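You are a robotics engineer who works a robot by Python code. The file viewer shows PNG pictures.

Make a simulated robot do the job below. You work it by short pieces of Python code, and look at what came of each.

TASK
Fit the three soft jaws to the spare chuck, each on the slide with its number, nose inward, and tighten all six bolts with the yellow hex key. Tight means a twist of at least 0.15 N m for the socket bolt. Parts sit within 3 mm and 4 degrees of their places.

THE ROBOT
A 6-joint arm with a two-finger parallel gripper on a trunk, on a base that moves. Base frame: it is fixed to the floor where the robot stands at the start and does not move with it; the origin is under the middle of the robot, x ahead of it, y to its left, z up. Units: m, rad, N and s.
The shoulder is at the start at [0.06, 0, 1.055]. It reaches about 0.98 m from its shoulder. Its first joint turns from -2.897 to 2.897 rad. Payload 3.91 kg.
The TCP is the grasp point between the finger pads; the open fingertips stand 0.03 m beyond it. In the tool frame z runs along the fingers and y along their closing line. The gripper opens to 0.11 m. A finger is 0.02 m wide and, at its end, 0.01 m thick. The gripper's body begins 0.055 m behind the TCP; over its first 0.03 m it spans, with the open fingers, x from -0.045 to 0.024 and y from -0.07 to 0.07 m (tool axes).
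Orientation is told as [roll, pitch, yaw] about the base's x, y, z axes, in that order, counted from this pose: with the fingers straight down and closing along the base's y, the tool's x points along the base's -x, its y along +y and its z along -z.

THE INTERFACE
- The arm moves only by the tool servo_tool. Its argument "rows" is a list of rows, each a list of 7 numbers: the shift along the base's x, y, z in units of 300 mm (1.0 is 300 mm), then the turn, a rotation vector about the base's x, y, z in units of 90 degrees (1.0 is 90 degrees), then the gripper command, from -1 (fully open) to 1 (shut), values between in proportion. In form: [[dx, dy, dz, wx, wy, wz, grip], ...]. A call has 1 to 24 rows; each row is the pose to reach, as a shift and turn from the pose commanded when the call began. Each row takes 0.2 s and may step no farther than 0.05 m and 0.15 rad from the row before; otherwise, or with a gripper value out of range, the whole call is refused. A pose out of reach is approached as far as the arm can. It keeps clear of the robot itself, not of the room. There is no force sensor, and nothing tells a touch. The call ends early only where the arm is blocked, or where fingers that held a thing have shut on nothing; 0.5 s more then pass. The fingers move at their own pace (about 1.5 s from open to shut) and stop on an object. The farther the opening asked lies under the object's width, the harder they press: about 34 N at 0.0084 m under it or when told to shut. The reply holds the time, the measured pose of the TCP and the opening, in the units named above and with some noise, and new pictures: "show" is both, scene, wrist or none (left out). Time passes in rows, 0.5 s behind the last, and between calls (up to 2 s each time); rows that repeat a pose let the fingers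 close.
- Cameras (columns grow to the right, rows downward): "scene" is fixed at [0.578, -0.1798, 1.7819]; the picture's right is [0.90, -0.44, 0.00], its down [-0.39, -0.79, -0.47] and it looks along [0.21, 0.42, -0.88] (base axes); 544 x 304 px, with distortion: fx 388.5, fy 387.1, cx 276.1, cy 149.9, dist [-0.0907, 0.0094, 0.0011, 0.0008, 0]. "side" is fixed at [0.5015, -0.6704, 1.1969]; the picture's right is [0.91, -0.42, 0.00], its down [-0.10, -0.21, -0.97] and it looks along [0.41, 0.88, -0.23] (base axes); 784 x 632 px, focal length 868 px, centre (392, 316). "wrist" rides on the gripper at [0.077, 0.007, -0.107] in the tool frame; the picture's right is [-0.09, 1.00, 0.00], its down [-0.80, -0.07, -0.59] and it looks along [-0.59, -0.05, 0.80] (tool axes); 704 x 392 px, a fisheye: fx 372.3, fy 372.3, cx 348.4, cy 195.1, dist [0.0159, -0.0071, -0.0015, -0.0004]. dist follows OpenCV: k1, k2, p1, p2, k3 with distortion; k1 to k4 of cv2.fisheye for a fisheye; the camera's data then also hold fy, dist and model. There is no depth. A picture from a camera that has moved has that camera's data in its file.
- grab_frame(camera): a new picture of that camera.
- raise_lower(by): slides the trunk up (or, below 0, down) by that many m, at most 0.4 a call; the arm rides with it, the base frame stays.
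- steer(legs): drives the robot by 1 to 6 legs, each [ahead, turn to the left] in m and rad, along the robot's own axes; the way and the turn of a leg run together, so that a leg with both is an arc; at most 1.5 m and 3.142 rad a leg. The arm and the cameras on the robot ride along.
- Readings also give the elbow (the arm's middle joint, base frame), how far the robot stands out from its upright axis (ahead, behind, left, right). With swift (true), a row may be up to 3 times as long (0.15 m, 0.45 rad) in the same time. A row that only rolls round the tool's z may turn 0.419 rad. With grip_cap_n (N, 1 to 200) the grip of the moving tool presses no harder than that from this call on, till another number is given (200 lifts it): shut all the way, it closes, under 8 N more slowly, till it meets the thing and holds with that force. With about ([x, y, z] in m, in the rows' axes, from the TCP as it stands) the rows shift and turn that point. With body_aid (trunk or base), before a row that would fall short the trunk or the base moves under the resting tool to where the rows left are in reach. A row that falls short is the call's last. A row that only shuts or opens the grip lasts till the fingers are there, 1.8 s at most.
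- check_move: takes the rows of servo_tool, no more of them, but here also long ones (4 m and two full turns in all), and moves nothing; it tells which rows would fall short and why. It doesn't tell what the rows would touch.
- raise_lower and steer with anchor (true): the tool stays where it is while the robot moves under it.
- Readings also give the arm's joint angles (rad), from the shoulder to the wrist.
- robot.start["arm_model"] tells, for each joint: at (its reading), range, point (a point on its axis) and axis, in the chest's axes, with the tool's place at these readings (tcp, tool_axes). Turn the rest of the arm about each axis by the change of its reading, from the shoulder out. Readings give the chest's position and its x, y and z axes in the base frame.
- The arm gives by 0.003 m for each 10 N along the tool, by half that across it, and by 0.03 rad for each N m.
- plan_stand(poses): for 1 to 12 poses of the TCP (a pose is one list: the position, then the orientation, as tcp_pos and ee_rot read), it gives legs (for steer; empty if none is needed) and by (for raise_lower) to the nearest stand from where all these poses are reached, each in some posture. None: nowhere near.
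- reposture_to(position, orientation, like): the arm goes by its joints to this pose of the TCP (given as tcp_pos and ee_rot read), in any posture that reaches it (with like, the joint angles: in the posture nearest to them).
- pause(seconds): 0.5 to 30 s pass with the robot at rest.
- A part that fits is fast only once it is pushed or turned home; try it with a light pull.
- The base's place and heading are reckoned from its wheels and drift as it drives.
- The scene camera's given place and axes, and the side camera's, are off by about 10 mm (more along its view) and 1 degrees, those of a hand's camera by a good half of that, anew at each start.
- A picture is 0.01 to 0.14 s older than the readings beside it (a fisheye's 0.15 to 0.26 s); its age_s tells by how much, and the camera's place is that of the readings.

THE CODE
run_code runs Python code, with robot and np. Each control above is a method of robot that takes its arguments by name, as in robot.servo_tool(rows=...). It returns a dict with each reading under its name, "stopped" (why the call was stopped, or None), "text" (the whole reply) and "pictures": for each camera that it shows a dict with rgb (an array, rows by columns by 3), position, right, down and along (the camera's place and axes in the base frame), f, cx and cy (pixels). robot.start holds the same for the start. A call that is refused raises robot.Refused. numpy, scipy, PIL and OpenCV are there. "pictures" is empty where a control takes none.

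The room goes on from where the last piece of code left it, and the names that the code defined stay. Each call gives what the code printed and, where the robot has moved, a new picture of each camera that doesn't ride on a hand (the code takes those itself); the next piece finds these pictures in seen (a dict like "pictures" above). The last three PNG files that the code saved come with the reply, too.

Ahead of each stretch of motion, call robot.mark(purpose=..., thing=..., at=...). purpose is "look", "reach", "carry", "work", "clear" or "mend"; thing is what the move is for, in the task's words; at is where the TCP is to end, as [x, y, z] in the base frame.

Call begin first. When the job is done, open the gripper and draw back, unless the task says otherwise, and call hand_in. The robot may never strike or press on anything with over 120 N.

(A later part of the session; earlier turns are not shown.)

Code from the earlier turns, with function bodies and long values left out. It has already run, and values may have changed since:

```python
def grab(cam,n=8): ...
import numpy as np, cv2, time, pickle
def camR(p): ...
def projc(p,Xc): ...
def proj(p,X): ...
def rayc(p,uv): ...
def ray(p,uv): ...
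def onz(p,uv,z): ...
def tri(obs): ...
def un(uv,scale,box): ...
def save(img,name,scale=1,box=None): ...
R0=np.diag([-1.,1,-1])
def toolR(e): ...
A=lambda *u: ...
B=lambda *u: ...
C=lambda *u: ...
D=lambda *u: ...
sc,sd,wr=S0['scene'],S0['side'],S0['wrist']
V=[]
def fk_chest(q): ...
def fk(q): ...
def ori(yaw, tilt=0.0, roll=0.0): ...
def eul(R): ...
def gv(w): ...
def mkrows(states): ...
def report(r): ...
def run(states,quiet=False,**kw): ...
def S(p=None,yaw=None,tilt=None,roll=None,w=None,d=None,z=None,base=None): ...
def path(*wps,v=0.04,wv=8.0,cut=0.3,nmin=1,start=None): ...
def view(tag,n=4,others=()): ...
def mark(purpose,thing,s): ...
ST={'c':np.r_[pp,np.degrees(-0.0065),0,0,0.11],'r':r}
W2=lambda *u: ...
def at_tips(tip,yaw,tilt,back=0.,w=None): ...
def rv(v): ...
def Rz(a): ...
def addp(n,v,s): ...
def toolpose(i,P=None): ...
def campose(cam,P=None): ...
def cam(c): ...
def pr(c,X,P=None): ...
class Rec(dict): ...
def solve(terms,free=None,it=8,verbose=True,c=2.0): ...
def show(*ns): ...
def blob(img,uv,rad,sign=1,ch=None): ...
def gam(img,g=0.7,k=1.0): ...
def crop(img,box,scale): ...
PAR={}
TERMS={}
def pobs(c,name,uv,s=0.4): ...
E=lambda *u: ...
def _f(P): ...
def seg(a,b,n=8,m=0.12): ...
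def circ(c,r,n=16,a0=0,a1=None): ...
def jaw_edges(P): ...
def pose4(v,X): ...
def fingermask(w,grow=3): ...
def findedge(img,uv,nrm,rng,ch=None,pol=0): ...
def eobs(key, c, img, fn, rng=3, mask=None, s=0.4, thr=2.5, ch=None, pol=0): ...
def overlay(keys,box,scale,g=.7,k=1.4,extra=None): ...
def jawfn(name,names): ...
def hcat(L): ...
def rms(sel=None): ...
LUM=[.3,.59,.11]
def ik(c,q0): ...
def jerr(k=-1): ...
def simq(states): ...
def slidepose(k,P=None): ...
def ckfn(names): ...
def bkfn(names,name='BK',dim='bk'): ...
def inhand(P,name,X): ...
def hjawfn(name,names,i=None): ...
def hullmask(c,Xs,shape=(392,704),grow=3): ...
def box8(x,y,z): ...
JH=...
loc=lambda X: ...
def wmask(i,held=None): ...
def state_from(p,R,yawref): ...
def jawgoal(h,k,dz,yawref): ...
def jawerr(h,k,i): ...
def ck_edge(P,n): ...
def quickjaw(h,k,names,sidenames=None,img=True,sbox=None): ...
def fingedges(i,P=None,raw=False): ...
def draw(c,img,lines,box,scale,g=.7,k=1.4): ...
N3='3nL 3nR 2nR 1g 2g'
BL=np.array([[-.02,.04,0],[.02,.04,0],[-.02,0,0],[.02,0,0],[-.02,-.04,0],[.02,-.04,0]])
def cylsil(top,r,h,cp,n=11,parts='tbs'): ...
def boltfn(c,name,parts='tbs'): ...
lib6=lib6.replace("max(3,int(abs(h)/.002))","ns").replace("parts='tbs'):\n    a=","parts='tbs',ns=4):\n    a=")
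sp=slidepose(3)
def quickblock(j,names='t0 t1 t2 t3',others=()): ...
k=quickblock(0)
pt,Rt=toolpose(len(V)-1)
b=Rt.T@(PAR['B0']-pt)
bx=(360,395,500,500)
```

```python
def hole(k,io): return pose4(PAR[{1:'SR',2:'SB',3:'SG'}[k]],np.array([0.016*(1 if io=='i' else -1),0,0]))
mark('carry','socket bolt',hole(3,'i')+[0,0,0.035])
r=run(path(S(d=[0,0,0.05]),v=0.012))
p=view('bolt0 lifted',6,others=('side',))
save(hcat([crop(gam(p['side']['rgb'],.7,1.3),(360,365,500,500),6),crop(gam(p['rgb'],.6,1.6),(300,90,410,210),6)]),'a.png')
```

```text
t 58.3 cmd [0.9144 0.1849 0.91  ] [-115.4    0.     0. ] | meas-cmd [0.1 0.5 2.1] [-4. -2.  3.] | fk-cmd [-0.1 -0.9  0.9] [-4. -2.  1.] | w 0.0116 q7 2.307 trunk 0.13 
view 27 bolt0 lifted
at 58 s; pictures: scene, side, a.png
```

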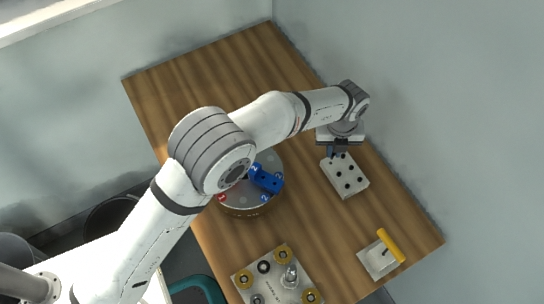

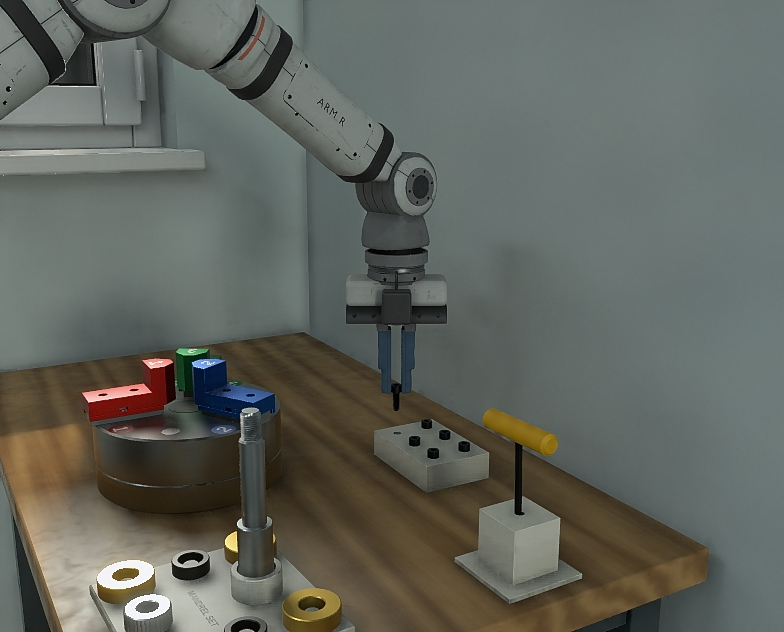

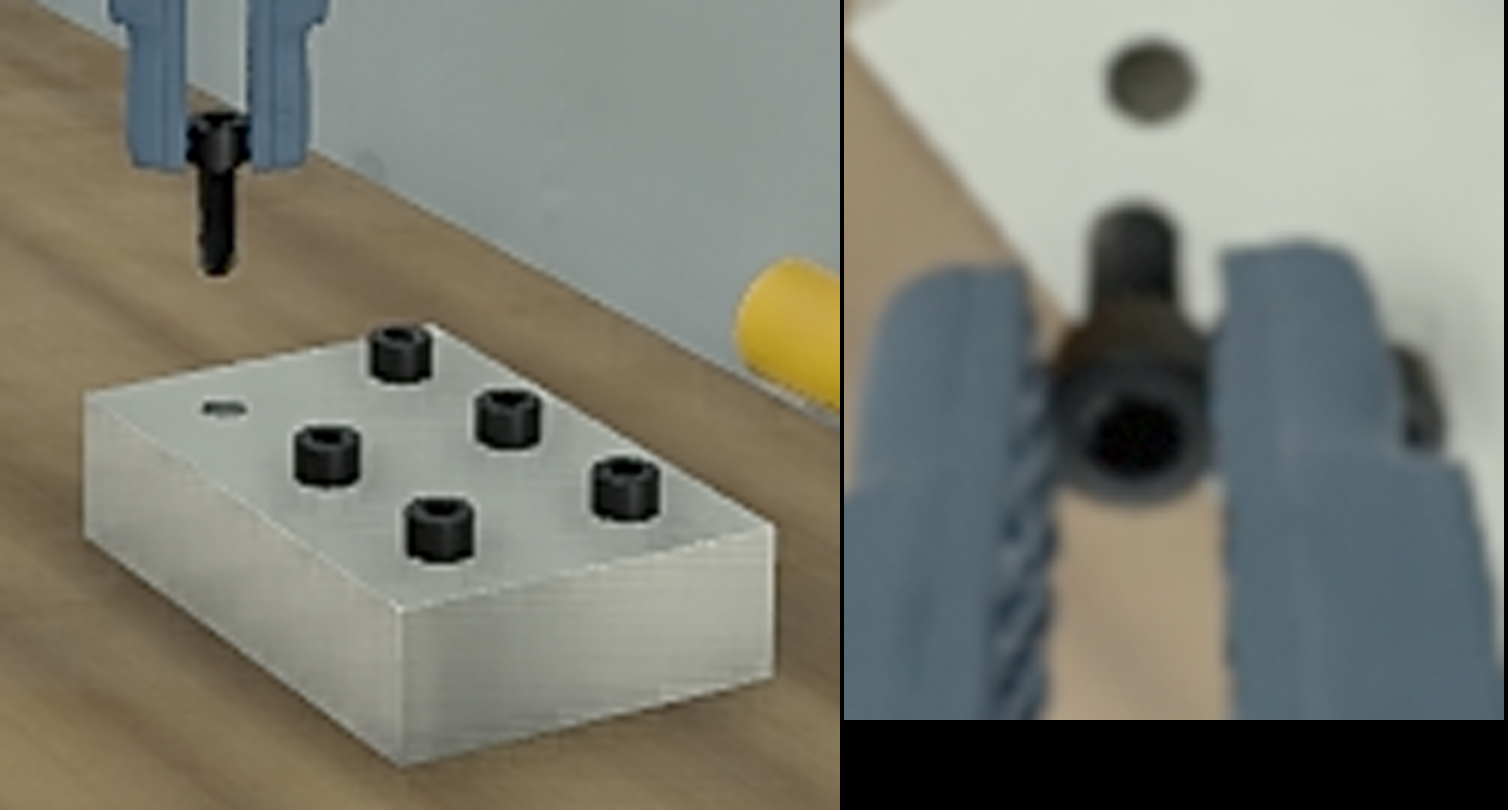

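```python
lib7 = r'''
def hboltfn(name,i=None,parts='hst'):
    # bolt frame: origin at head top, z up
    def fn(P):
        d=P[name]; Rb=rv(np.r_[d[3:5],0])@R0
        if i is None: cp=campose('tool',P)[0]
        else:
            p,R=toolpose(i,P); cp=R.T@(campose('side',P)[0]-p)
        cp=Rb.T@(cp-d[:3]); rs,l1,l2=P['sh']; L=[]
        a=np.arctan2(-cp[1],-cp[0]); t=np.array([-np.sin(a),np.cos(a),0])
        if 'h' in parts: L.append(circ([0,0,-0.0004],P['bolt'][0],9,a-.9,a+.9))
        if 's' in parts: L+=[seg(s*t*rs-[0,0,.008+(.008 if i is None else .003)],s*t*rs-[0,0,.008+l1],6) for s in(1,-1)]
        if 't' in parts: L.append(circ([0,0,-.008-l1],rs,9,a+np.pi-1.1,a+np.pi+1.1))
        if 'e' in parts: L.append(circ([0,0,-.008-l2],0.0026,3,a+np.pi-.4,a+np.pi+.4))
        L=[x@Rb.T+d[:3] for x in L]
        return L if i is None else [x@R.T+p for x in L]
    return fn
def bolttip(name):
    d=PAR[name]; return d[:3]+rv(np.r_[d[3:5],0])@R0@np.array([0,0,-.008-PAR['sh'][2]])
JN={1:'SR',2:'SB',3:'SG'}
def hole(k,io): return pose4(PAR[JN[k]],np.array([0.016*(1 if io=='i' else -1),0,0]))
def quickchuck(k,extra_mask=None,others=(),n=4,jn='topL topR rear ntop ntL ntR',p=None):
    if p is None: p=view('chuck',n,others=others)
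    i=len(V)-1; addp('v%d'%i,np.zeros(6),[.0012]*3+[.0012]*3)
    keys=[('q',i,'CK'),('q',i,'J')]; M=wmask(i)
    if extra_mask is not None: M=M|extra_mask
    MJ=M|hullmask(i,[pose4(PAR[j],x) for j in JN.values() for x in JH])
    for rng in(4,2):
        eobs(keys[0],i,p['rgb'],ckfn('1nL 1nR 2nL 2nR 3nL 3nR 1g 2g 3g'),min(rng,3),MJ,thr=1.5)
        eobs(keys[1],i,p['rgb'],jawfn(JN[k],jn),rng,M,thr=1.5)
        solve([TERMS.pop(q) for q in keys if q in TERMS],free=['v%d'%i],verbose=False)
    pt,Rt=toolpose(i); print('v',PAR['v%d'%i].round(4)*1e3,'true-cmd',((pt-ST['c'][:3])*1e3).round(2))
    return keys
def boltmask(name):
    d=PAR[name]; Rb=rv(np.r_[d[3:5],0])@R0
    return hullmask('tool',[np.vstack([circ([0,0,z],r) for z in zz])@Rb.T+d[:3] for r,zz in((.0065,(0,-.008)),(.004,(-.008,-.029)))],grow=3)
def tiperr(name,k,io):
    pt,Rt=toolpose(len(V)-1); e=pt+Rt@bolttip(name)-hole(k,io); h=pt+Rt@PAR[name][:3]-hole(k,io)
    print('tip - hole',(e*1e3).round(2),' head top - hole',(h*1e3).round(2)); return e
'''
open('lib7.py','w').write(lib7); exec(lib7)
addp('sh',[.0037,.020,.022],[.001,.003,.003]); addp('H0',[-.0006,0,.0228,0,0],[.001,.0005,.0004,.02,.02]); addp('v27',np.zeros(6),[.001,.001,.0007]+[.001]*3)
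for rng in(4,2):
    eobs(('e',27,'H0'),'tool',V[27]['rgb'],hboltfn('H0'),rng,ch=LUM)
    eobs(('e','s27','H0'),'side',V[27]['side']['rgb'],hboltfn('H0',27,'hse'),min(rng,3),ch=LUM)
    solve([TERMS[('e',27,'H0')],TERMS[('e','s27','H0')]],free=['H0','sh','v27'])
show('H0','sh','v27'); print(bolttip('H0'))
save(hcat([overlay([('e',27,'H0')],(320,110,380,185),7),overlay([('e','s27','H0')],(378,375,416,420),11)]),'a.png')
R=ori(-115.4); tgt=hole(3,'i')+[0,0,0.006]-R@bolttip('H0'); print(tgt)
g=S(p=tgt-[0.0004,0.0002,0.0005])
st=path(S(p=[0.885,0.20,1.0]),S(base=g,d=[0.006,0.002,0.045]),g,cut=0.5); print(np.array(st)[:,:3].round(3).tolist())
r=run(st)
k=quickchuck(3,boltmask('H0'),jn='topL topR rear ntop ho hi'); e=tiperr('H0',3,'i')
save(overlay(k,(200,0,520,270),3),'b.png')
```

```text
chi2/n 0.22 n 54 it 5
chi2/n 0.19 n 53 it 3
H0 [-0.86 -0.25 22.79  3.07  6.12] +- [ 0.25  0.13  0.33  6.17 18.42]
sh [ 3.64 20.94 22.77] +- [0.05 0.89 0.34]
v27 [-0.71  0.22 -0.23  0.01  0.02 -0.  ] +- [0.43 0.84 0.46 1.   1.   1.  ]
[-0.0007 -0.0003  0.0536]
[0.7114 0.2873 0.966 ]
[[0.91, 0.187, 0.925], [0.9, 0.192, 0.954], [0.878, 0.204, 0.984], [0.846, 0.221, 0.998], [0.812, 0.239, 1.004], [0.777, 0.257, 1.006], [0.742, 0.275, 1.004], [0.717, 0.287, 0.994], [0.712, 0.288, 0.975], [0.711, 0.287, 0.967], [0.711, 0.287, 0.965]]
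t 60.8 cmd [0.711  0.2871 0.9655] [-115.4    0.     0. ] | meas-cmd [0.1 3.2 0.6] [-1.  3.  1.] | fk-cmd [0.5 0.4 0.3] [-2.  2.  2.] | w 0.0116 q7 2.620 trunk 0.13 
view 28 chuck
v [ 0.7  0.6  0.3 -1.3  2.3 -0.1] true-cmd [1.23 1.06 0.63]
tip - hole [0.6  0.7  6.13]  head top - hole [ 0.74  0.58 36.9 ]
at 61 s; pictures: scene, side, a.png, b.png
```

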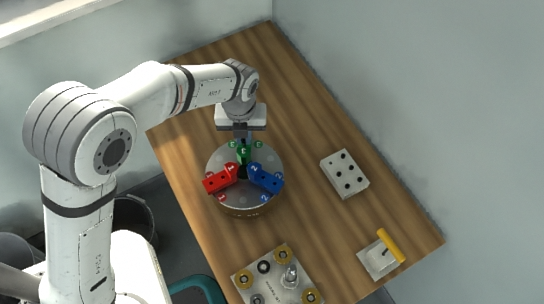

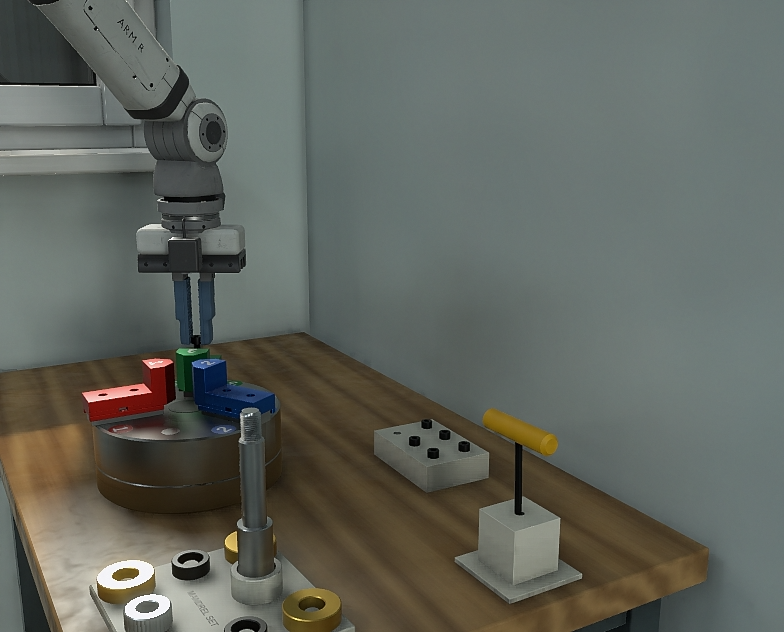

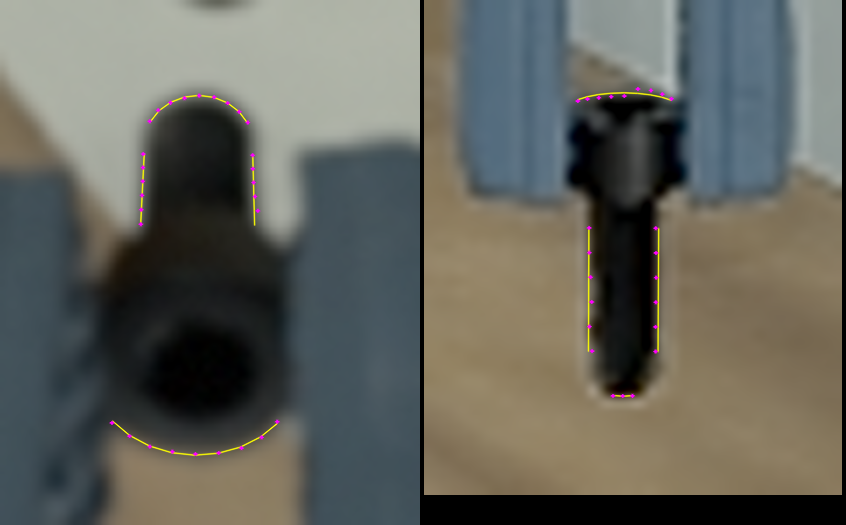

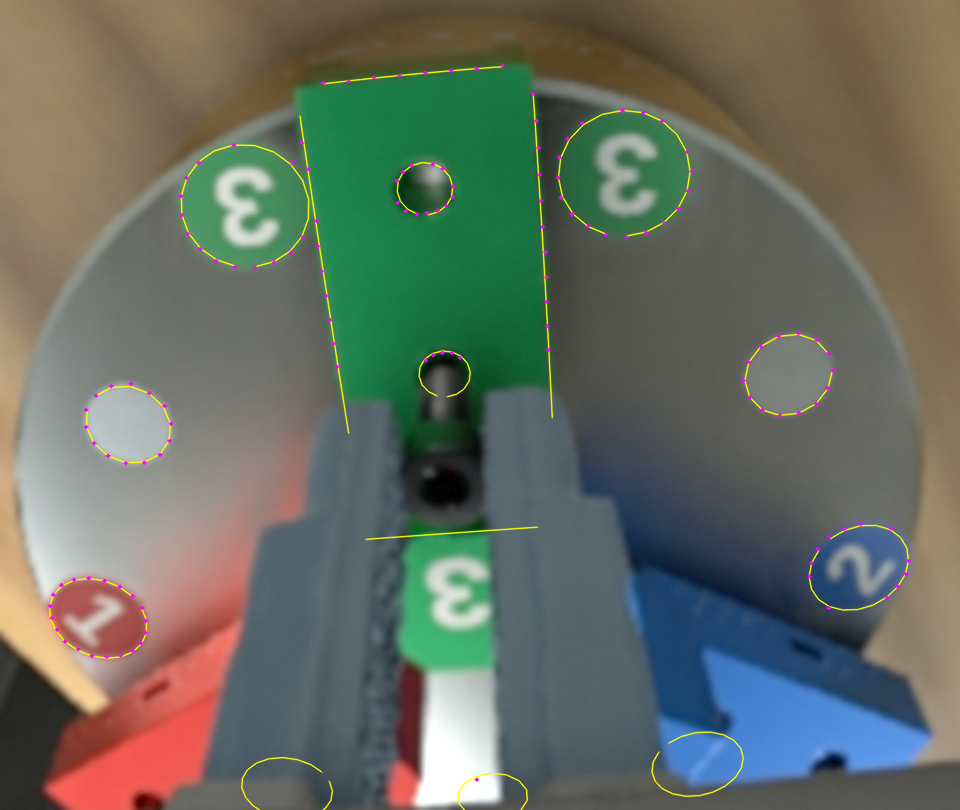

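```python
r=run([S(d=[-0.0005,-0.0005,-z]) for z in(0.002,0.004,0.006,0.008,0.011,0.014,0.0155,0.016)])
k=quickchuck(3,boltmask('H0'),jn='topL topR rear ho'); e=tiperr('H0',3,'i')
save(crop(gam(V[-1]['rgb'],.6,1.6),(280,70,430,220),4),'b.png')
```

```text
t 62.8 cmd [0.7105 0.2866 0.9495] [-115.4    0.     0. ] | meas-cmd [-0.6 -0.1  0.3] [1. 2. 1.] | fk-cmd [-1.1 -0.6 -0.3] [-2.  2.  2.] | w 0.0116 q7 2.620 trunk 0.13 
view 29 chuck
v [ 1.5  1.2  0.4 -1.3  2.2  0.3] true-cmd [0.36 0.62 0.06]
tip - hole [ -0.77  -0.23 -10.43]  head top - hole [-0.63 -0.35 20.34]
at 63 s; pictures: scene, side, b.png
```

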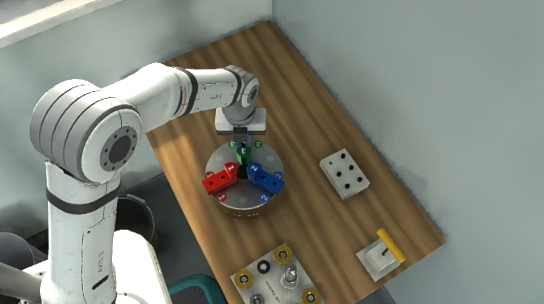

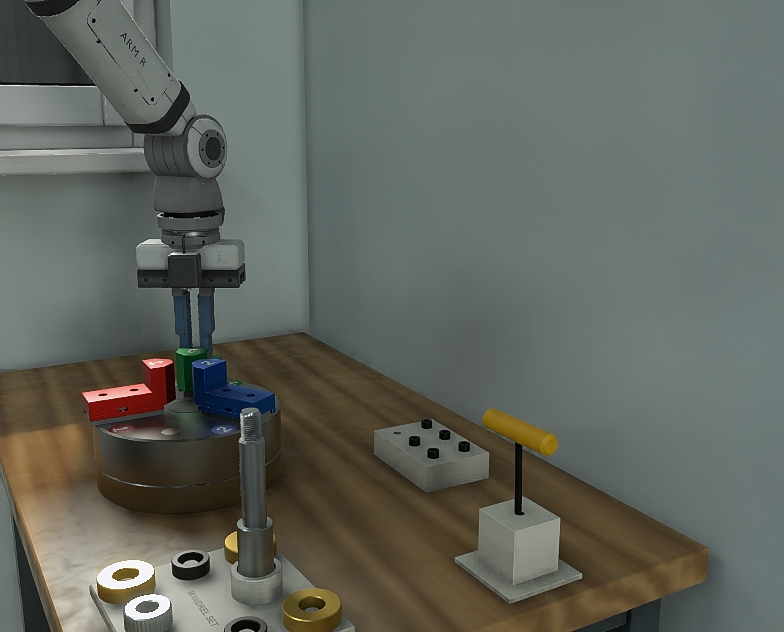

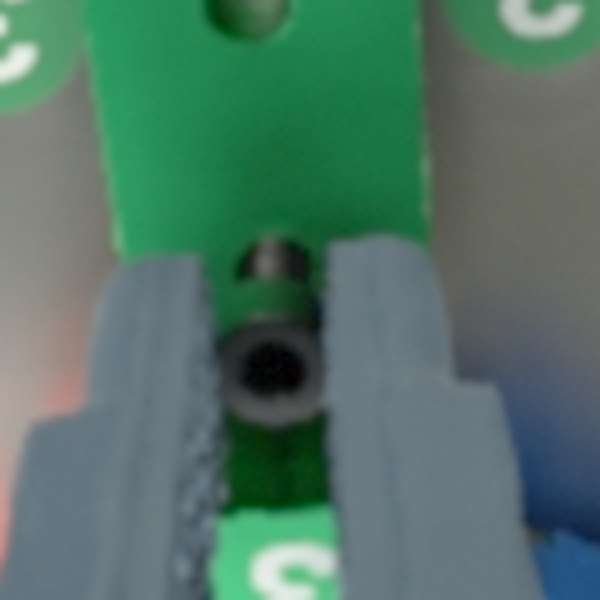

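```python
r=run([S(d=[0.0006,0.0002,-z]) for z in(0.002,0.0045,0.007,0.0085,0.0095,0.01)])
k=quickchuck(3,boltmask('H0'),jn='topL topR rear ho'); e=tiperr('H0',3,'i')
save(crop(gam(V[-1]['rgb'],.6,1.6),(280,70,430,220),3),'b.png')
```

```text
t 64.2 cmd [0.7111 0.2868 0.9395] [-115.4    0.     0. ] | meas-cmd [-0.3 -0.1  4. ] [ 1. -2.  1.] | fk-cmd [0.4 0.4 3.7] [ 3. -2.  1.] | w 0.0116 q7 2.618 trunk 0.13 
view 30 chuck
v [-0.3  0.3 -0.6 -2.6  3.5  0.8] true-cmd [0.06 0.71 3.02]
tip - hole [ -0.31   0.23 -17.48]  head top - hole [-0.27  0.01 13.29]
at 64 s; pictures: scene, side, b.png
```

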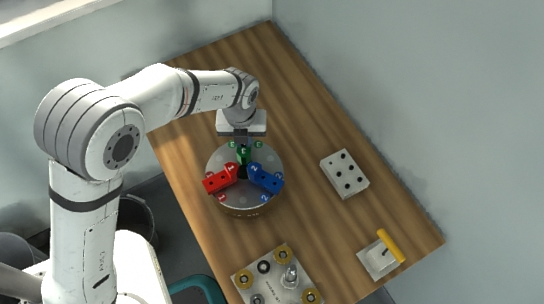

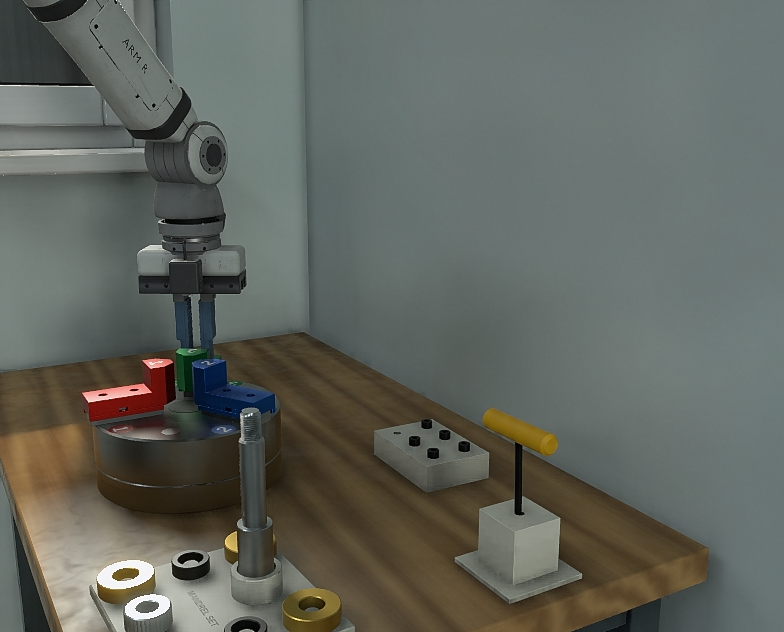

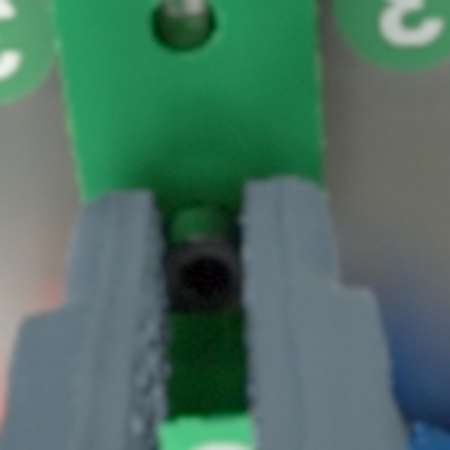

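```python
lib8 = r'''
def updblock():
    sdn=grab('side',3)
    for rng in(3,2):
        eobs(('q',1),'side',sdn['rgb'],bkfn('v0 b3 t3 t2 v3 v2 b2 t1','BK2'),rng,ch=LUM,s=.6); solve([TERMS.pop(('q',1))],free=['BK2'],verbose=False)
    print('block',(PAR['BK2']*1e3).round(1))
def quickblock(j):
    p=view('block',4); i=len(V)-1; addp('v%d'%i,np.zeros(6),[.0015]*3+[.0015]*3)
    addp('Bc',pose4(PAR['BK2'],BL[j])+[0,0,.0079],[.001,.001,.0001]); keys=[('q',i,'BK'),('q',i,'B')]
    for rng in(5,2):
        eobs(keys[0],i,p['rgb'],bkfn('t0 t1 t2 t3','BK2'),rng,wmask(i),ch=LUM,s=.5)
        eobs(keys[1],i,p['rgb'],boltfn(i,'Bc'),rng,wmask(i),ch=LUM)
        solve([TERMS.pop(k) for k in keys if k in TERMS],free=['v%d'%i,'Bc'],verbose=False)
    pt,Rt=toolpose(i); print('v',PAR['v%d'%i].round(4)*1e3,'bolt top in tool',(Rt.T@(PAR['Bc']-pt)*1e3).round(2),'true-cmd',((pt-ST['c'][:3])*1e3).round(2))
    return keys
def release_and_reach(j,yaw,relief=0.0025):
    updblock(); b=pose4(PAR['BK2'],BL[j])
    mark('clear','socket bolt',S(z=0.975))
    run([S(d=[0,0,relief]),S(d=[0,0,relief],w=0.024)],quiet=True)
    view('bolt released',4,others=('side',))
    g=at_tips(b+[0,-0.0005,0.006],yaw,0,0,0.024)
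    mark('reach','socket bolt',S(base=g,d=[0,0,-0.004]))
    y0=ST['c'][3]
    st=path(S(z=0.975),S(z=0.995,base=ST['c']*0.8+g*0.2),S(base=g,z=0.96),g,cut=0.5,wv=8.5)
    r=run(st); return quickblock(j)
def pinch():
    i=len(V)-1; pt,Rt=toolpose(i); want=PAR['Bc']-Rt@np.array([0,0,0.0236]); off=pt-ST['c'][:3]
    off=0.6*off+0.4*np.array([0.0003,0.0006,-0.0002]); d=want-off-ST['c'][:3]
    assert np.abs(d[:2]).max()<0.004 and -0.008<d[2]<0,d
    r=run([S(d=d*0.5,w=0.02),S(d=d*0.85,w=0.02),S(d=d,w=0.02),S(d=d,w=0.0)])
    assert 0.010<r['grip_width']<0.014
def fitbolt(name,p,i=None):
    addp(name,[0,-.0002,.0236,0,0],[.0015,.0005,.0006,.02,.03]); keys=[('q','w',name),('q','s',name)]
    for rng in(4,2):
        eobs(keys[0],'tool',p['rgb'],hboltfn(name),rng,thr=1.5)
        solve([TERMS.pop(k) for k in keys if k in TERMS],free=[name],verbose=False)
    show(name); return keys[0]
def carry_bolt(name,k,io):
    yaw=ST['c'][3]; h=hole(k,io); mark('carry','socket bolt',h+[0,0,0.037])
    r=run(path(S(d=[0,0,0.034]),v=0.014),quiet=True)
    p=view('bolt lifted',4); kb=fitbolt(name,p)
    g=S(p=h+[0,0,0.006]-ori(yaw)@bolttip(name)-[0.0003,0.0006,0.0003])
    m=ST['c']*0.88+g*0.12
    st=path(S(base=m,z=1.005),S(base=g,d=[0.004,0,0.05]),g,cut=0.5)
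    r=run(st)
    kk=quickchuck(k,boltmask(name),jn='topL topR rear ntop ho'+(' hi' if io=='i' else ''),others=('side',)); e=tiperr(name,k,io)
    i=len(V)-1; u=pr('side',h)[0].astype(int)
    save(hcat([overlay([kb],(320,110,380,185),5),overlay(kk,(235,10,475,200),2),draw('side',V[i]['side']['rgb'],hboltfn(name,i,'hse')(PAR)+[circ(h,.0043)],(u[0]-25,u[1]-48,u[0]+25,u[1]+14),6)]),'a.png')
    return e
def insert_bolt(name,k,io,e):
    pt,Rt=toolpose(len(V)-1); off=pt-ST['c'][:3]; d=-e+0.55*(off-np.array([0.0003,0.0006,0.0002]))
    assert np.abs(d[:2]).max()<0.003
    r=run([S(d=[d[0],d[1],z]) for z in (d[2]*.3,d[2]*.6,d[2]*.85,d[2]-.001,d[2]-.004,d[2]-.008,d[2]-.012,d[2]-.0155,d[2]-.018,d[2]-.019)])
    kk=quickchuck(k,boltmask(name),jn='topL topR rear ntop'+(' ho' if io=='i' else '')); e=tiperr(name,k,io)
    return e
'''
open('lib8.py','w').write(lib8); exec(lib8)
k=release_and_reach(1,-115.4,0.003)
save(hcat([crop(gam(V[-2]['rgb'],.6,1.6),(280,90,430,220),4),overlay(k,(280,90,430,220),4)]),'a.png')
```

```text
block [937.4 145.8 828.6  66.8]
view 31 bolt released
t 67.9 cmd [0.9547 0.1865 0.8646] [-115.4    0.     0. ] | meas-cmd [ 3.   1.9 -2.1] [-0. -1.  1.] | fk-cmd [ 0.3  0.9 -2. ] [1. 1. 0.] | w 0.0244 q7 2.290 trunk 0.13 
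view 32 block
v [-0.1  0.7  0.6  0.2  0.6  1.9] bolt top in tool [-1.05  0.53 26.68] true-cmd [ 0.2   1.55 -1.4 ]
at 68 s; pictures: scene, side, a.png
```

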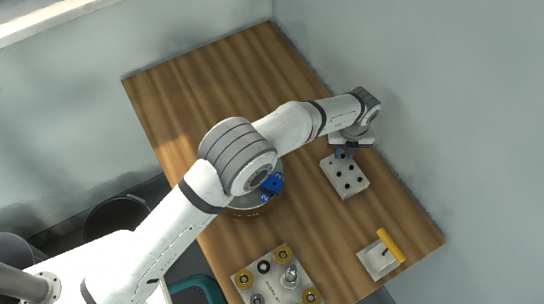

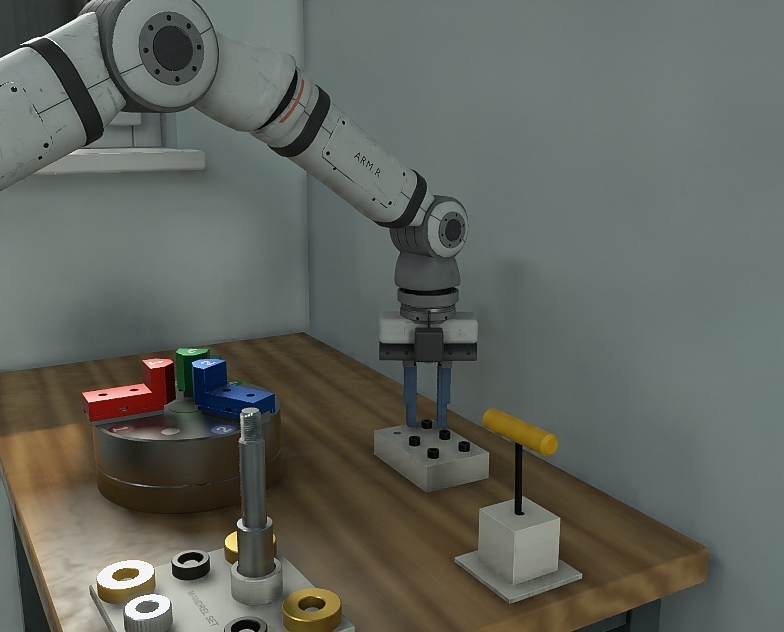

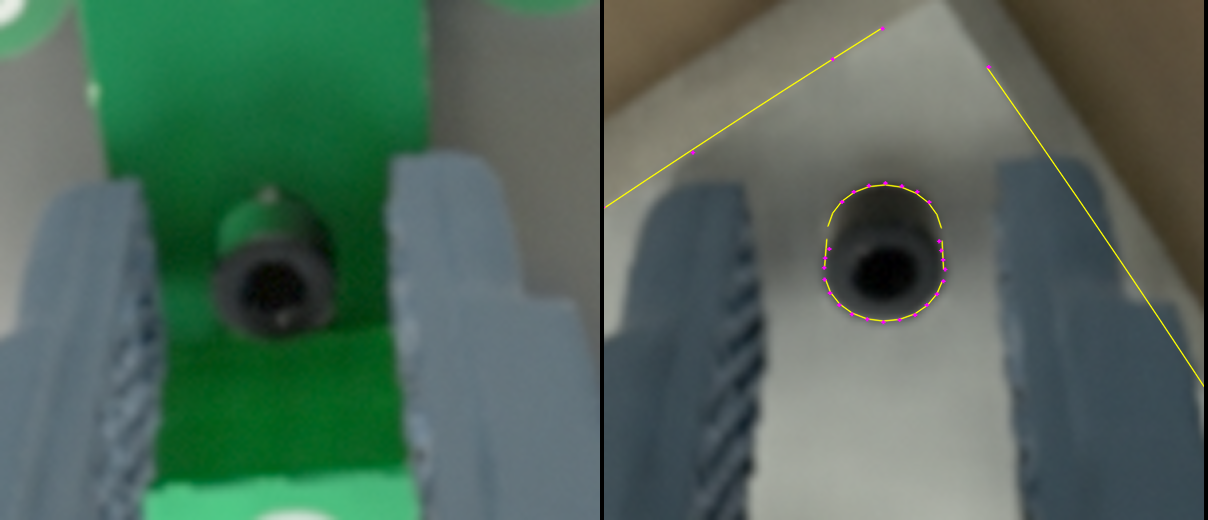

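```python
pinch(); e=carry_bolt('H1',3,'o')
```

```text
t 69.0 cmd [0.9546 0.1857 0.8611] [-115.4    0.     0. ] | meas-cmd [ 0.1  0.2 -0.3] [0. 1. 1.] | fk-cmd [-0.3 -0.6 -0.7] [1. 1. 1.] | w 0.0112 q7 2.286 trunk 0.13 
view 33 bolt lifted
H1 [ 0.89 -0.02 23.42 -3.86  6.94] +- [0.39 0.14 0.56 6.18 7.49]
t 73.6 cmd [0.7236 0.3142 0.9663] [-115.4    0.     0. ] | meas-cmd [ 0.5  2.6 -1.8] [0. 1. 1.] | fk-cmd [-0.   0.1 -0.6] [1. 0. 0.] | w 0.0112 q7 2.648 trunk 0.13 
view 34 chuck
v [-0.   0.4 -0.1 -1.5  1.6  1.4] true-cmd [-0.06  0.57 -0.73]
tip - hole [-0.46 -0.04  4.97]  head top - hole [-0.6  -0.18 35.74]
at 74 s; pictures: scene, side, a.png
```

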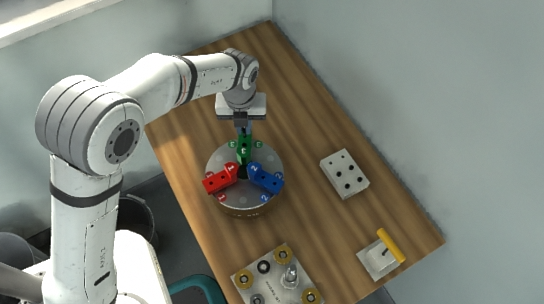

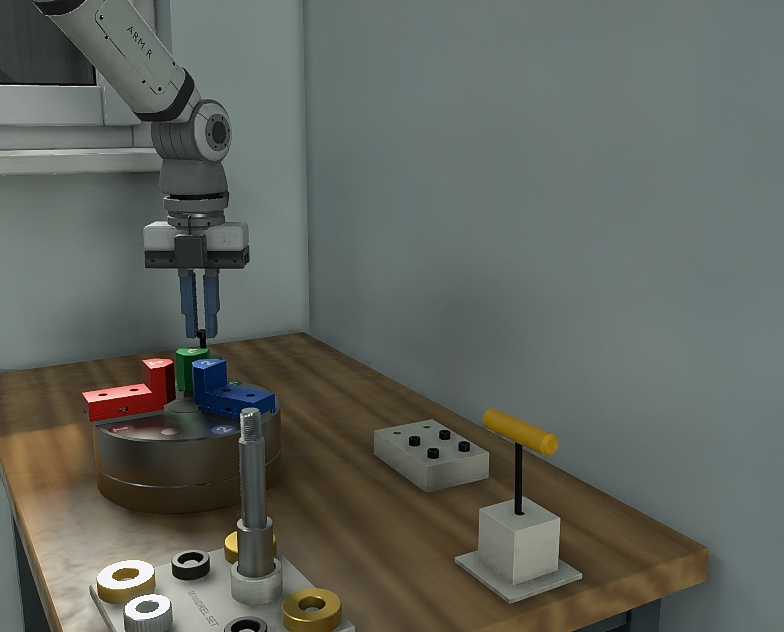

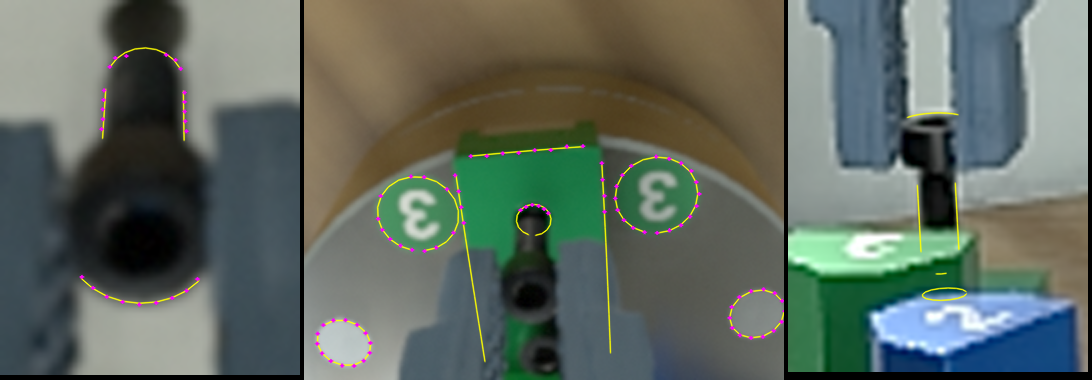

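```python
lib8=lib8.replace("S(d=[0,0,0.034]),v=0.014","S(d=[0,0,0.046]),v=0.016"); open('lib8.py','w').write(lib8); exec(lib8)
e=insert_bolt('H1',3,'o',e)
if e[2]<-0.0165:
    k=release_and_reach(2,4.4,0.0015)
    save(hcat([crop(gam(V[-2]['rgb'],.6,1.6),(280,90,430,220),3),overlay(k,(280,90,430,220),3)]),'a.png')
```

```text
t 75.8 cmd [0.7239 0.3143 0.9418] [-115.4    0.     0. ] | meas-cmd [0.7 0.7 1.2] [ 2. -2.  1.] | fk-cmd [0.  0.3 1.1] [ 3. -1.  2.] | w 0.0112 q7 2.646 trunk 0.13 
view 35 chuck
v [ 0.   0.1  0.1 -0.5  0.9 -0.1] true-cmd [0.07 0.46 1.16]
tip - hole [  0.05  -0.01 -17.62]  head top - hole [-0.15 -0.21 13.15]
block [937.4 145.8 828.6  66.2]
view 36 bolt released
t 81.0 cmd [0.9174 0.144  0.8646] [4.4 0.  0. ] | meas-cmd [-0.2  0.2  1.2] [ 0. -1.  2.] | fk-cmd [-0.7  0.5  0.5] [-1.  2.  5.] | w 0.0241 q7 0.148 trunk 0.13 
view 37 block
v [-0.5  0.9  1.8 -0.6 -1.2  2. ] bolt top in tool [-0.65 -0.87 30.35] true-cmd [-1.19  1.36  2.25]
at 81 s; pictures: scene, side, a.png
```

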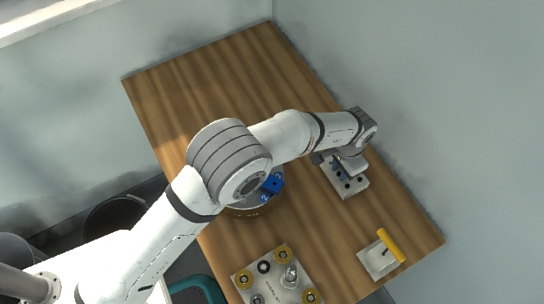

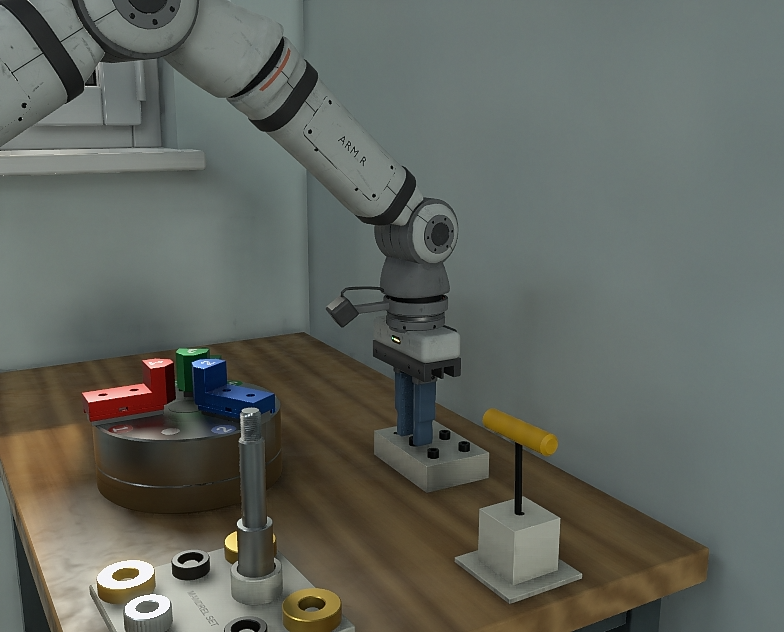

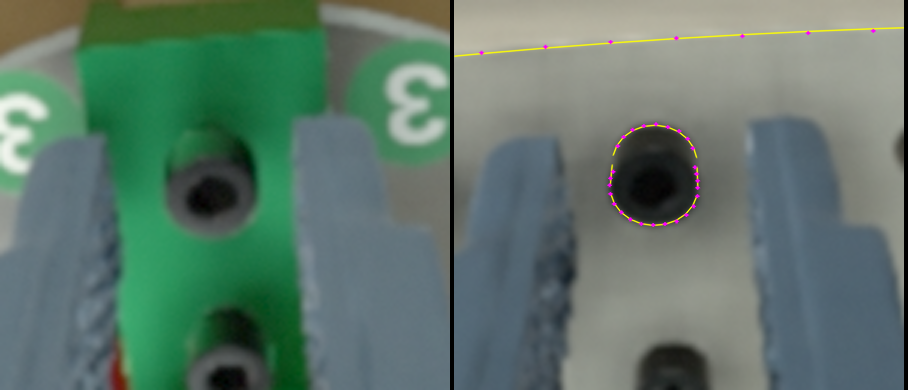

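```python
lib8=lib8.replace("off=0.6*off+0.4*np.array([0.0003,0.0006,-0.0002])","wt=np.array([.5,.5,.25]); off=wt*off+(1-wt)*np.array([0.0,0.0006,-0.0002])").replace("S(base=g,d=[0.004,0,0.05])","S(base=g,d=[0.0,0,0.062 if (k,io)==(1,'i') else 0.05])")
open('lib8.py','w').write(lib8); exec(lib8)
pinch(); e=carry_bolt('H2',1,'i')
```

```text
t 82.1 cmd [0.9175 0.1435 0.8597] [4.4 0.  0. ] | meas-cmd [0.7 0.9 0.6] [-0.  1.  2.] | fk-cmd [0.7 1.3 1.5] [ 0. -1.  5.] | w 0.0116 q7 0.148 trunk 0.13 
view 38 bolt lifted
H2 [-0.02  0.04 23.17  0.23 -0.11] +- [0.39 0.14 0.56 6.12 6.57]
t 86.9 cmd [0.6302 0.2313 0.9661] [4.4 0.  0. ] | meas-cmd [-1.3  1.5  1.9] [-0.  1.  2.] | fk-cmd [-1.5 -0.3  0.4] [-1.  1.  4.] | w 0.0116 q7 0.529 trunk 0.13 
view 39 chuck
v [-0.6 -0.   0.3  1.6  1.3  0.3] true-cmd [-2.08 -0.28  0.78]
tip - hole [-2.51 -0.84  6.48]  head top - hole [-2.44 -0.86 37.25]
at 87 s; pictures: scene, side, a.png
```

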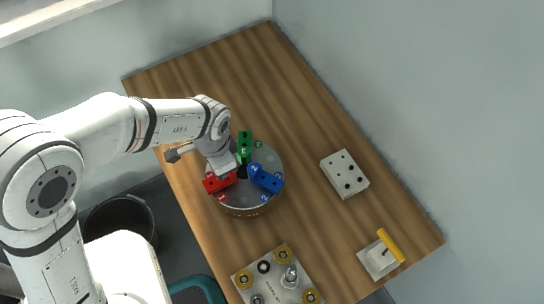

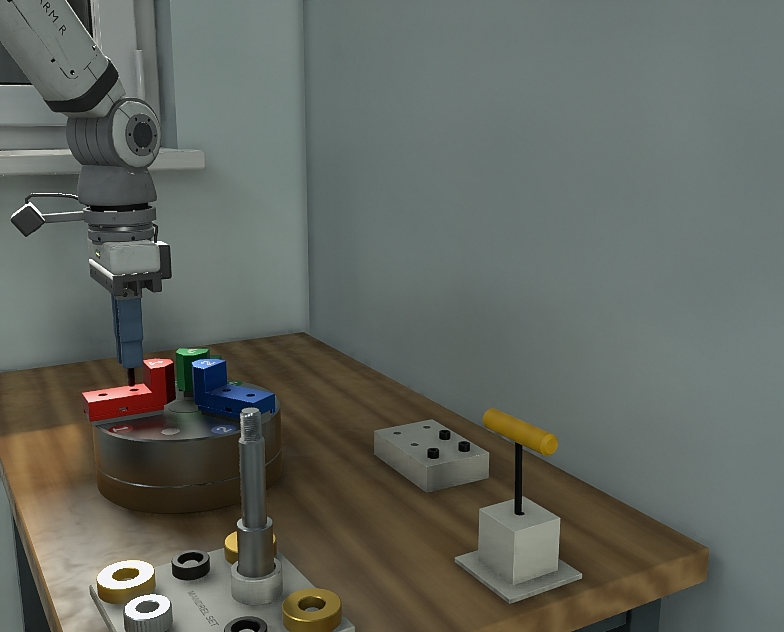

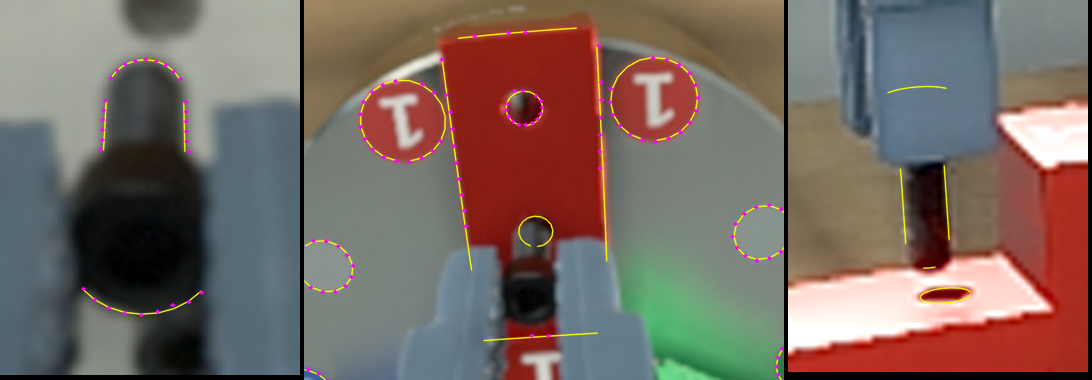

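```python
lib9=r'''
def place_bolt(name,k,io,e):
    if np.hypot(e[0],e[1])>0.0012:
        pt,Rt=toolpose(len(V)-1); off=pt-ST['c'][:3]; d=-e+0.5*(off-np.array([0.0,0.0005,0.0002])); d[2]+=0.002
        r=run([S(d=d*u) for u in(.45,.85,1)])
        kk=quickchuck(k,boltmask(name),jn='topL topR rear ntop'+(' ho' if io=='i' else '')); e=tiperr(name,k,io)
        d=-e*[.7,.7,1]; assert np.abs(d[:2]).max()<0.0015
        zs=(d[2]*.4,d[2]*.9,d[2]-.0015,d[2]-.004,d[2]-.008,d[2]-.012,d[2]-.0155,d[2]-.018,d[2]-.019)
        r=run([S(d=[d[0],d[1],z]) for z in zs])
        kk=quickchuck(k,boltmask(name),jn='topL topR rear ntop'+(' ho' if io=='i' else '')); return tiperr(name,k,io)
    return insert_bolt(name,k,io,e)
'''
exec(lib9); open('lib9.py','w').write(lib9)
e=place_bolt('H2',1,'i',e)
if e[2]<-0.0165:
    k=release_and_reach(3,4.4,0.0015)
    save(hcat([crop(gam(V[-2]['rgb'],.6,1.6),(280,90,430,220),3),overlay(k,(280,90,430,220),3)]),'a.png')
```

```text
t 87.8 cmd [0.6317 0.2318 0.9619] [4.4 0.  0. ] | meas-cmd [-0.6  1.   1.8] [-0.  1.  2.] | fk-cmd [-1.3 -0.6  0. ] [-2.  2.  2.] | w 0.0117 q7 0.529 trunk 0.13 
view 40 chuck
v [-0.1  0.3 -0.   2.8  0.8  1.5] true-cmd [-1.39 -0.24  0.02]
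tip - hole [-0.37 -0.31  1.54]  head top - hole [-0.29 -0.35 32.31]
t 89.8 cmd [0.632  0.232  0.9413] [4.4 0.  0. ] | meas-cmd [-1.5  0.6  2.4] [-1.  4.  3.] | fk-cmd [-0.2  0.4  2.3] [-1.  3.  4.] | w 0.0116 q7 0.525 trunk 0.13 
view 41 chuck
v [-0.7 -0.7 -0.4  1.1  0.4  0.2] true-cmd [-0.96 -0.21  1.87]
tip - hole [  0.26  -0.14 -17.16]  head top - hole [ 0.38 -0.13 13.61]
block [937.3 145.6 828.6  65.7]
view 42 bolt released
t 94.1 cmd [0.9573 0.1465 0.8646] [4.4 0.  0. ] | meas-cmd [0.  0.3 0.4] [-1.  5.  3.] | fk-cmd [-0.3 -1.6  0.6] [-1.  5.  2.] | w 0.0243 q7 0.138 trunk 0.13 
view 43 block
v [-0.1  0.6 -0.8 -0.6  0.4  1.9] bolt top in tool [-1.04  1.58 27.92] true-cmd [-0.47 -1.05 -0.15]
at 94 s; pictures: scene, side, a.png
```

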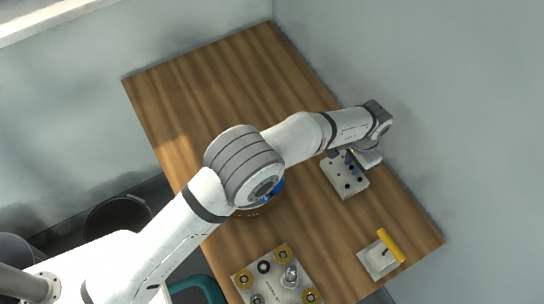

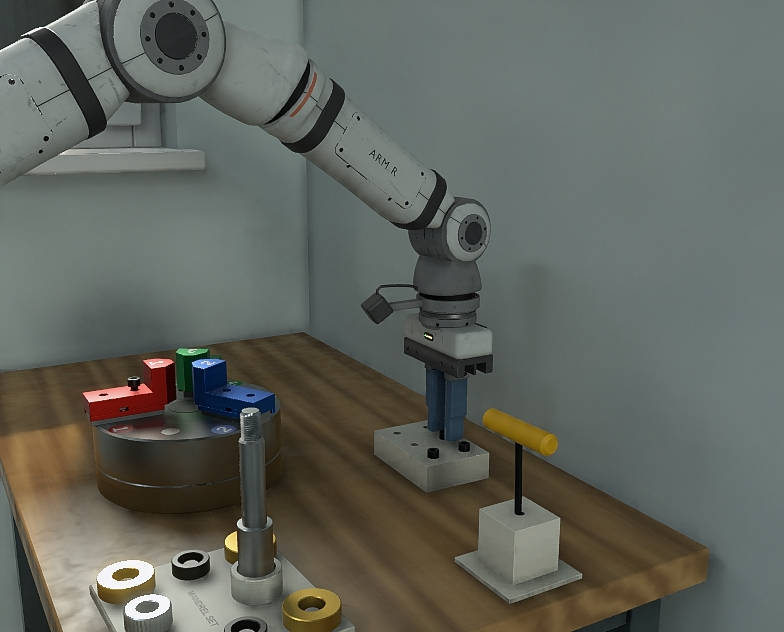

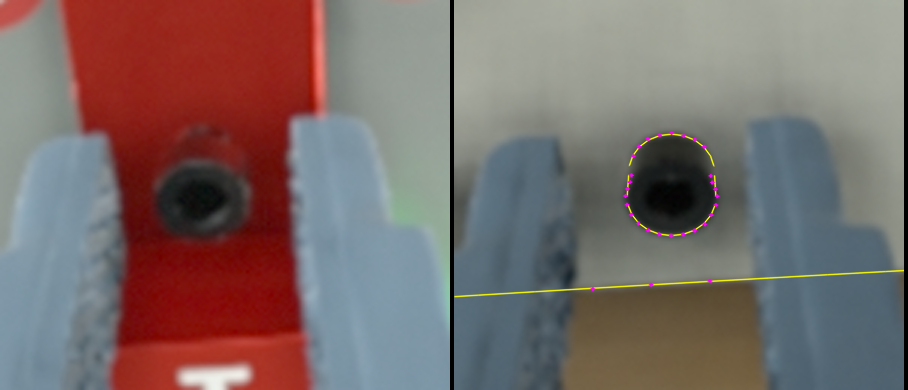

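```python
NOM={3:np.array([0.0003,0.0006,0.0002]),1:np.array([-0.0012,-0.0002,0.0003]),2:np.array([0.0,-0.0002,0.0003])}
lib8=lib8.replace("-[0.0003,0.0006,0.0003])","-NOM[k])").replace("(off-np.array([0.0003,0.0006,0.0002]))","(off-NOM[k])"); lib9=lib9.replace("np.array([0.0,0.0005,0.0002])","NOM[k]")
open('lib8.py','w').write(lib8); exec(lib8); open('lib9.py','w').write(lib9); exec(lib9)
pinch(); e=carry_bolt('H3',1,'o')
```

```text
t 95.3 cmd [0.9579 0.1473 0.8603] [4.4 0.  0. ] | meas-cmd [ 1.7 -0.2  1.2] [-1.  5.  3.] | fk-cmd [ 0.3 -0.8  0.7] [-1.  5.  2.] | w 0.0117 q7 0.140 trunk 0.13 
view 44 bolt lifted
H3 [ 0.19 -0.06 23.16 -4.9   6.13] +- [0.39 0.14 0.56 6.02 6.51]
t 100.5 cmd [0.6002 0.2297 0.966 ] [4.4 0.  0. ] | meas-cmd [-0.1  2.  -0.1] [-0.  2.  3.] | fk-cmd [-0.2  1.  -0.1] [-1.  3.  2.] | w 0.0117 q7 0.571 trunk 0.13 
view 45 chuck
v [-0.2 -0.1  0.7  0.8 -1.4  1.2] true-cmd [-0.46  0.9   0.61]
tip - hole [0.63 1.08 6.31]  head top - hole [ 0.89  0.96 37.08]
at 101 s; pictures: scene, side, a.png
```

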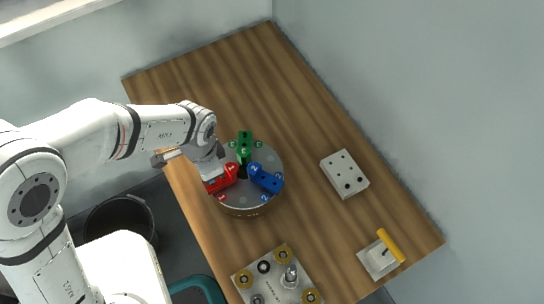

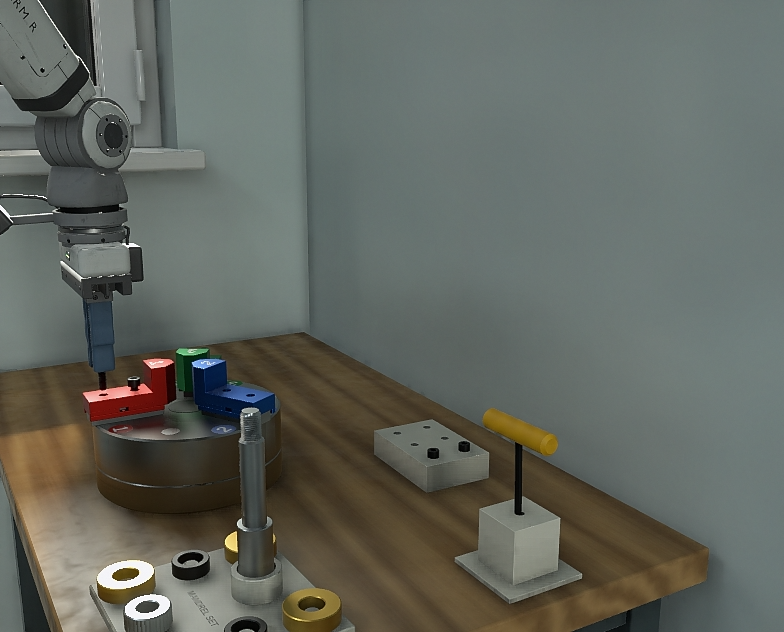

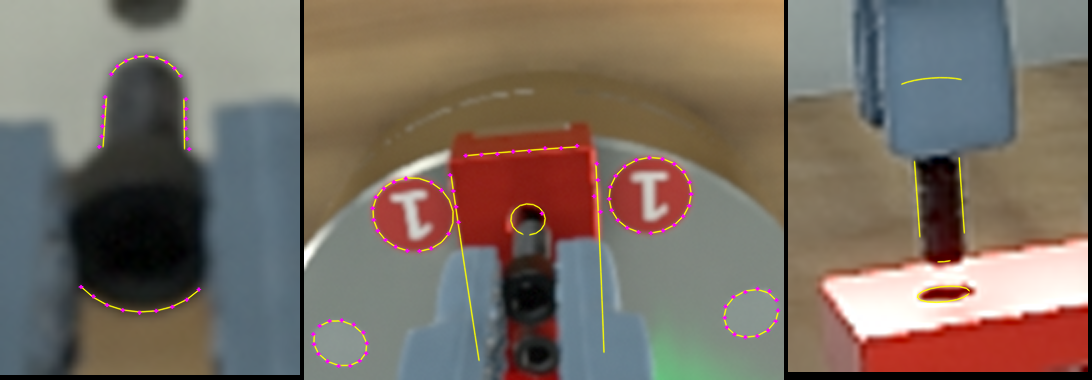

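```python
e=place_bolt('H3',1,'o',e)
if e[2]<-0.0165:
    k=release_and_reach(4,124.6,0.0015)
    save(hcat([crop(gam(V[-2]['rgb'],.6,1.6),(280,90,430,220),3),overlay(k,(280,90,430,220),3)]),'a.png')
```

```text
t 101.4 cmd [0.6    0.2292 0.9619] [4.4 0.  0. ] | meas-cmd [0.6 1.4 0.7] [-0.  2.  3.] | fk-cmd [-0.7  1.   1.3] [-0.  2.  2.] | w 0.0117 q7 0.571 trunk 0.13 
view 46 chuck
v [-0.4 -0.7  0.2  0.6 -1.   1.6] true-cmd [-1.04  0.26  1.52]
tip - hole [-0.14 -0.04  3.07]  head top - hole [ 0.09 -0.19 33.84]
t 103.2 cmd [0.6001 0.2292 0.9398] [4.4 0.  0. ] | meas-cmd [1.3 1.3 4.6] [-0.  2.  3.] | fk-cmd [0.  0.6 2.9] [-0.  2.  2.] | w 0.0117 q7 0.569 trunk 0.13 
view 47 chuck
v [-0.9 -0.5 -0.  -0.  -1.4  1.7] true-cmd [-0.9   0.06  2.91]
tip - hole [  0.12  -0.25 -17.61]  head top - hole [ 0.33 -0.38 13.16]
block [937.3 145.7 828.6  65.5]
view 48 bolt released
t 108.3 cmd [0.92   0.1039 0.8646] [124.6   0.    0. ] | meas-cmd [0.8 1.3 0.7] [-1. -2.  0.] | fk-cmd [ 0.7  1.1 -0.5] [-3. -3.  1.] | w 0.0243 q7 -2.004 trunk 0.13 
view 49 block
v [-0.3 -0.2  0.5  1.1 -0.5  2. ] bolt top in tool [ 0.27  0.92 28.04] true-cmd [ 0.44  0.9  -0.03]
at 108 s; pictures: scene, side, a.png
```

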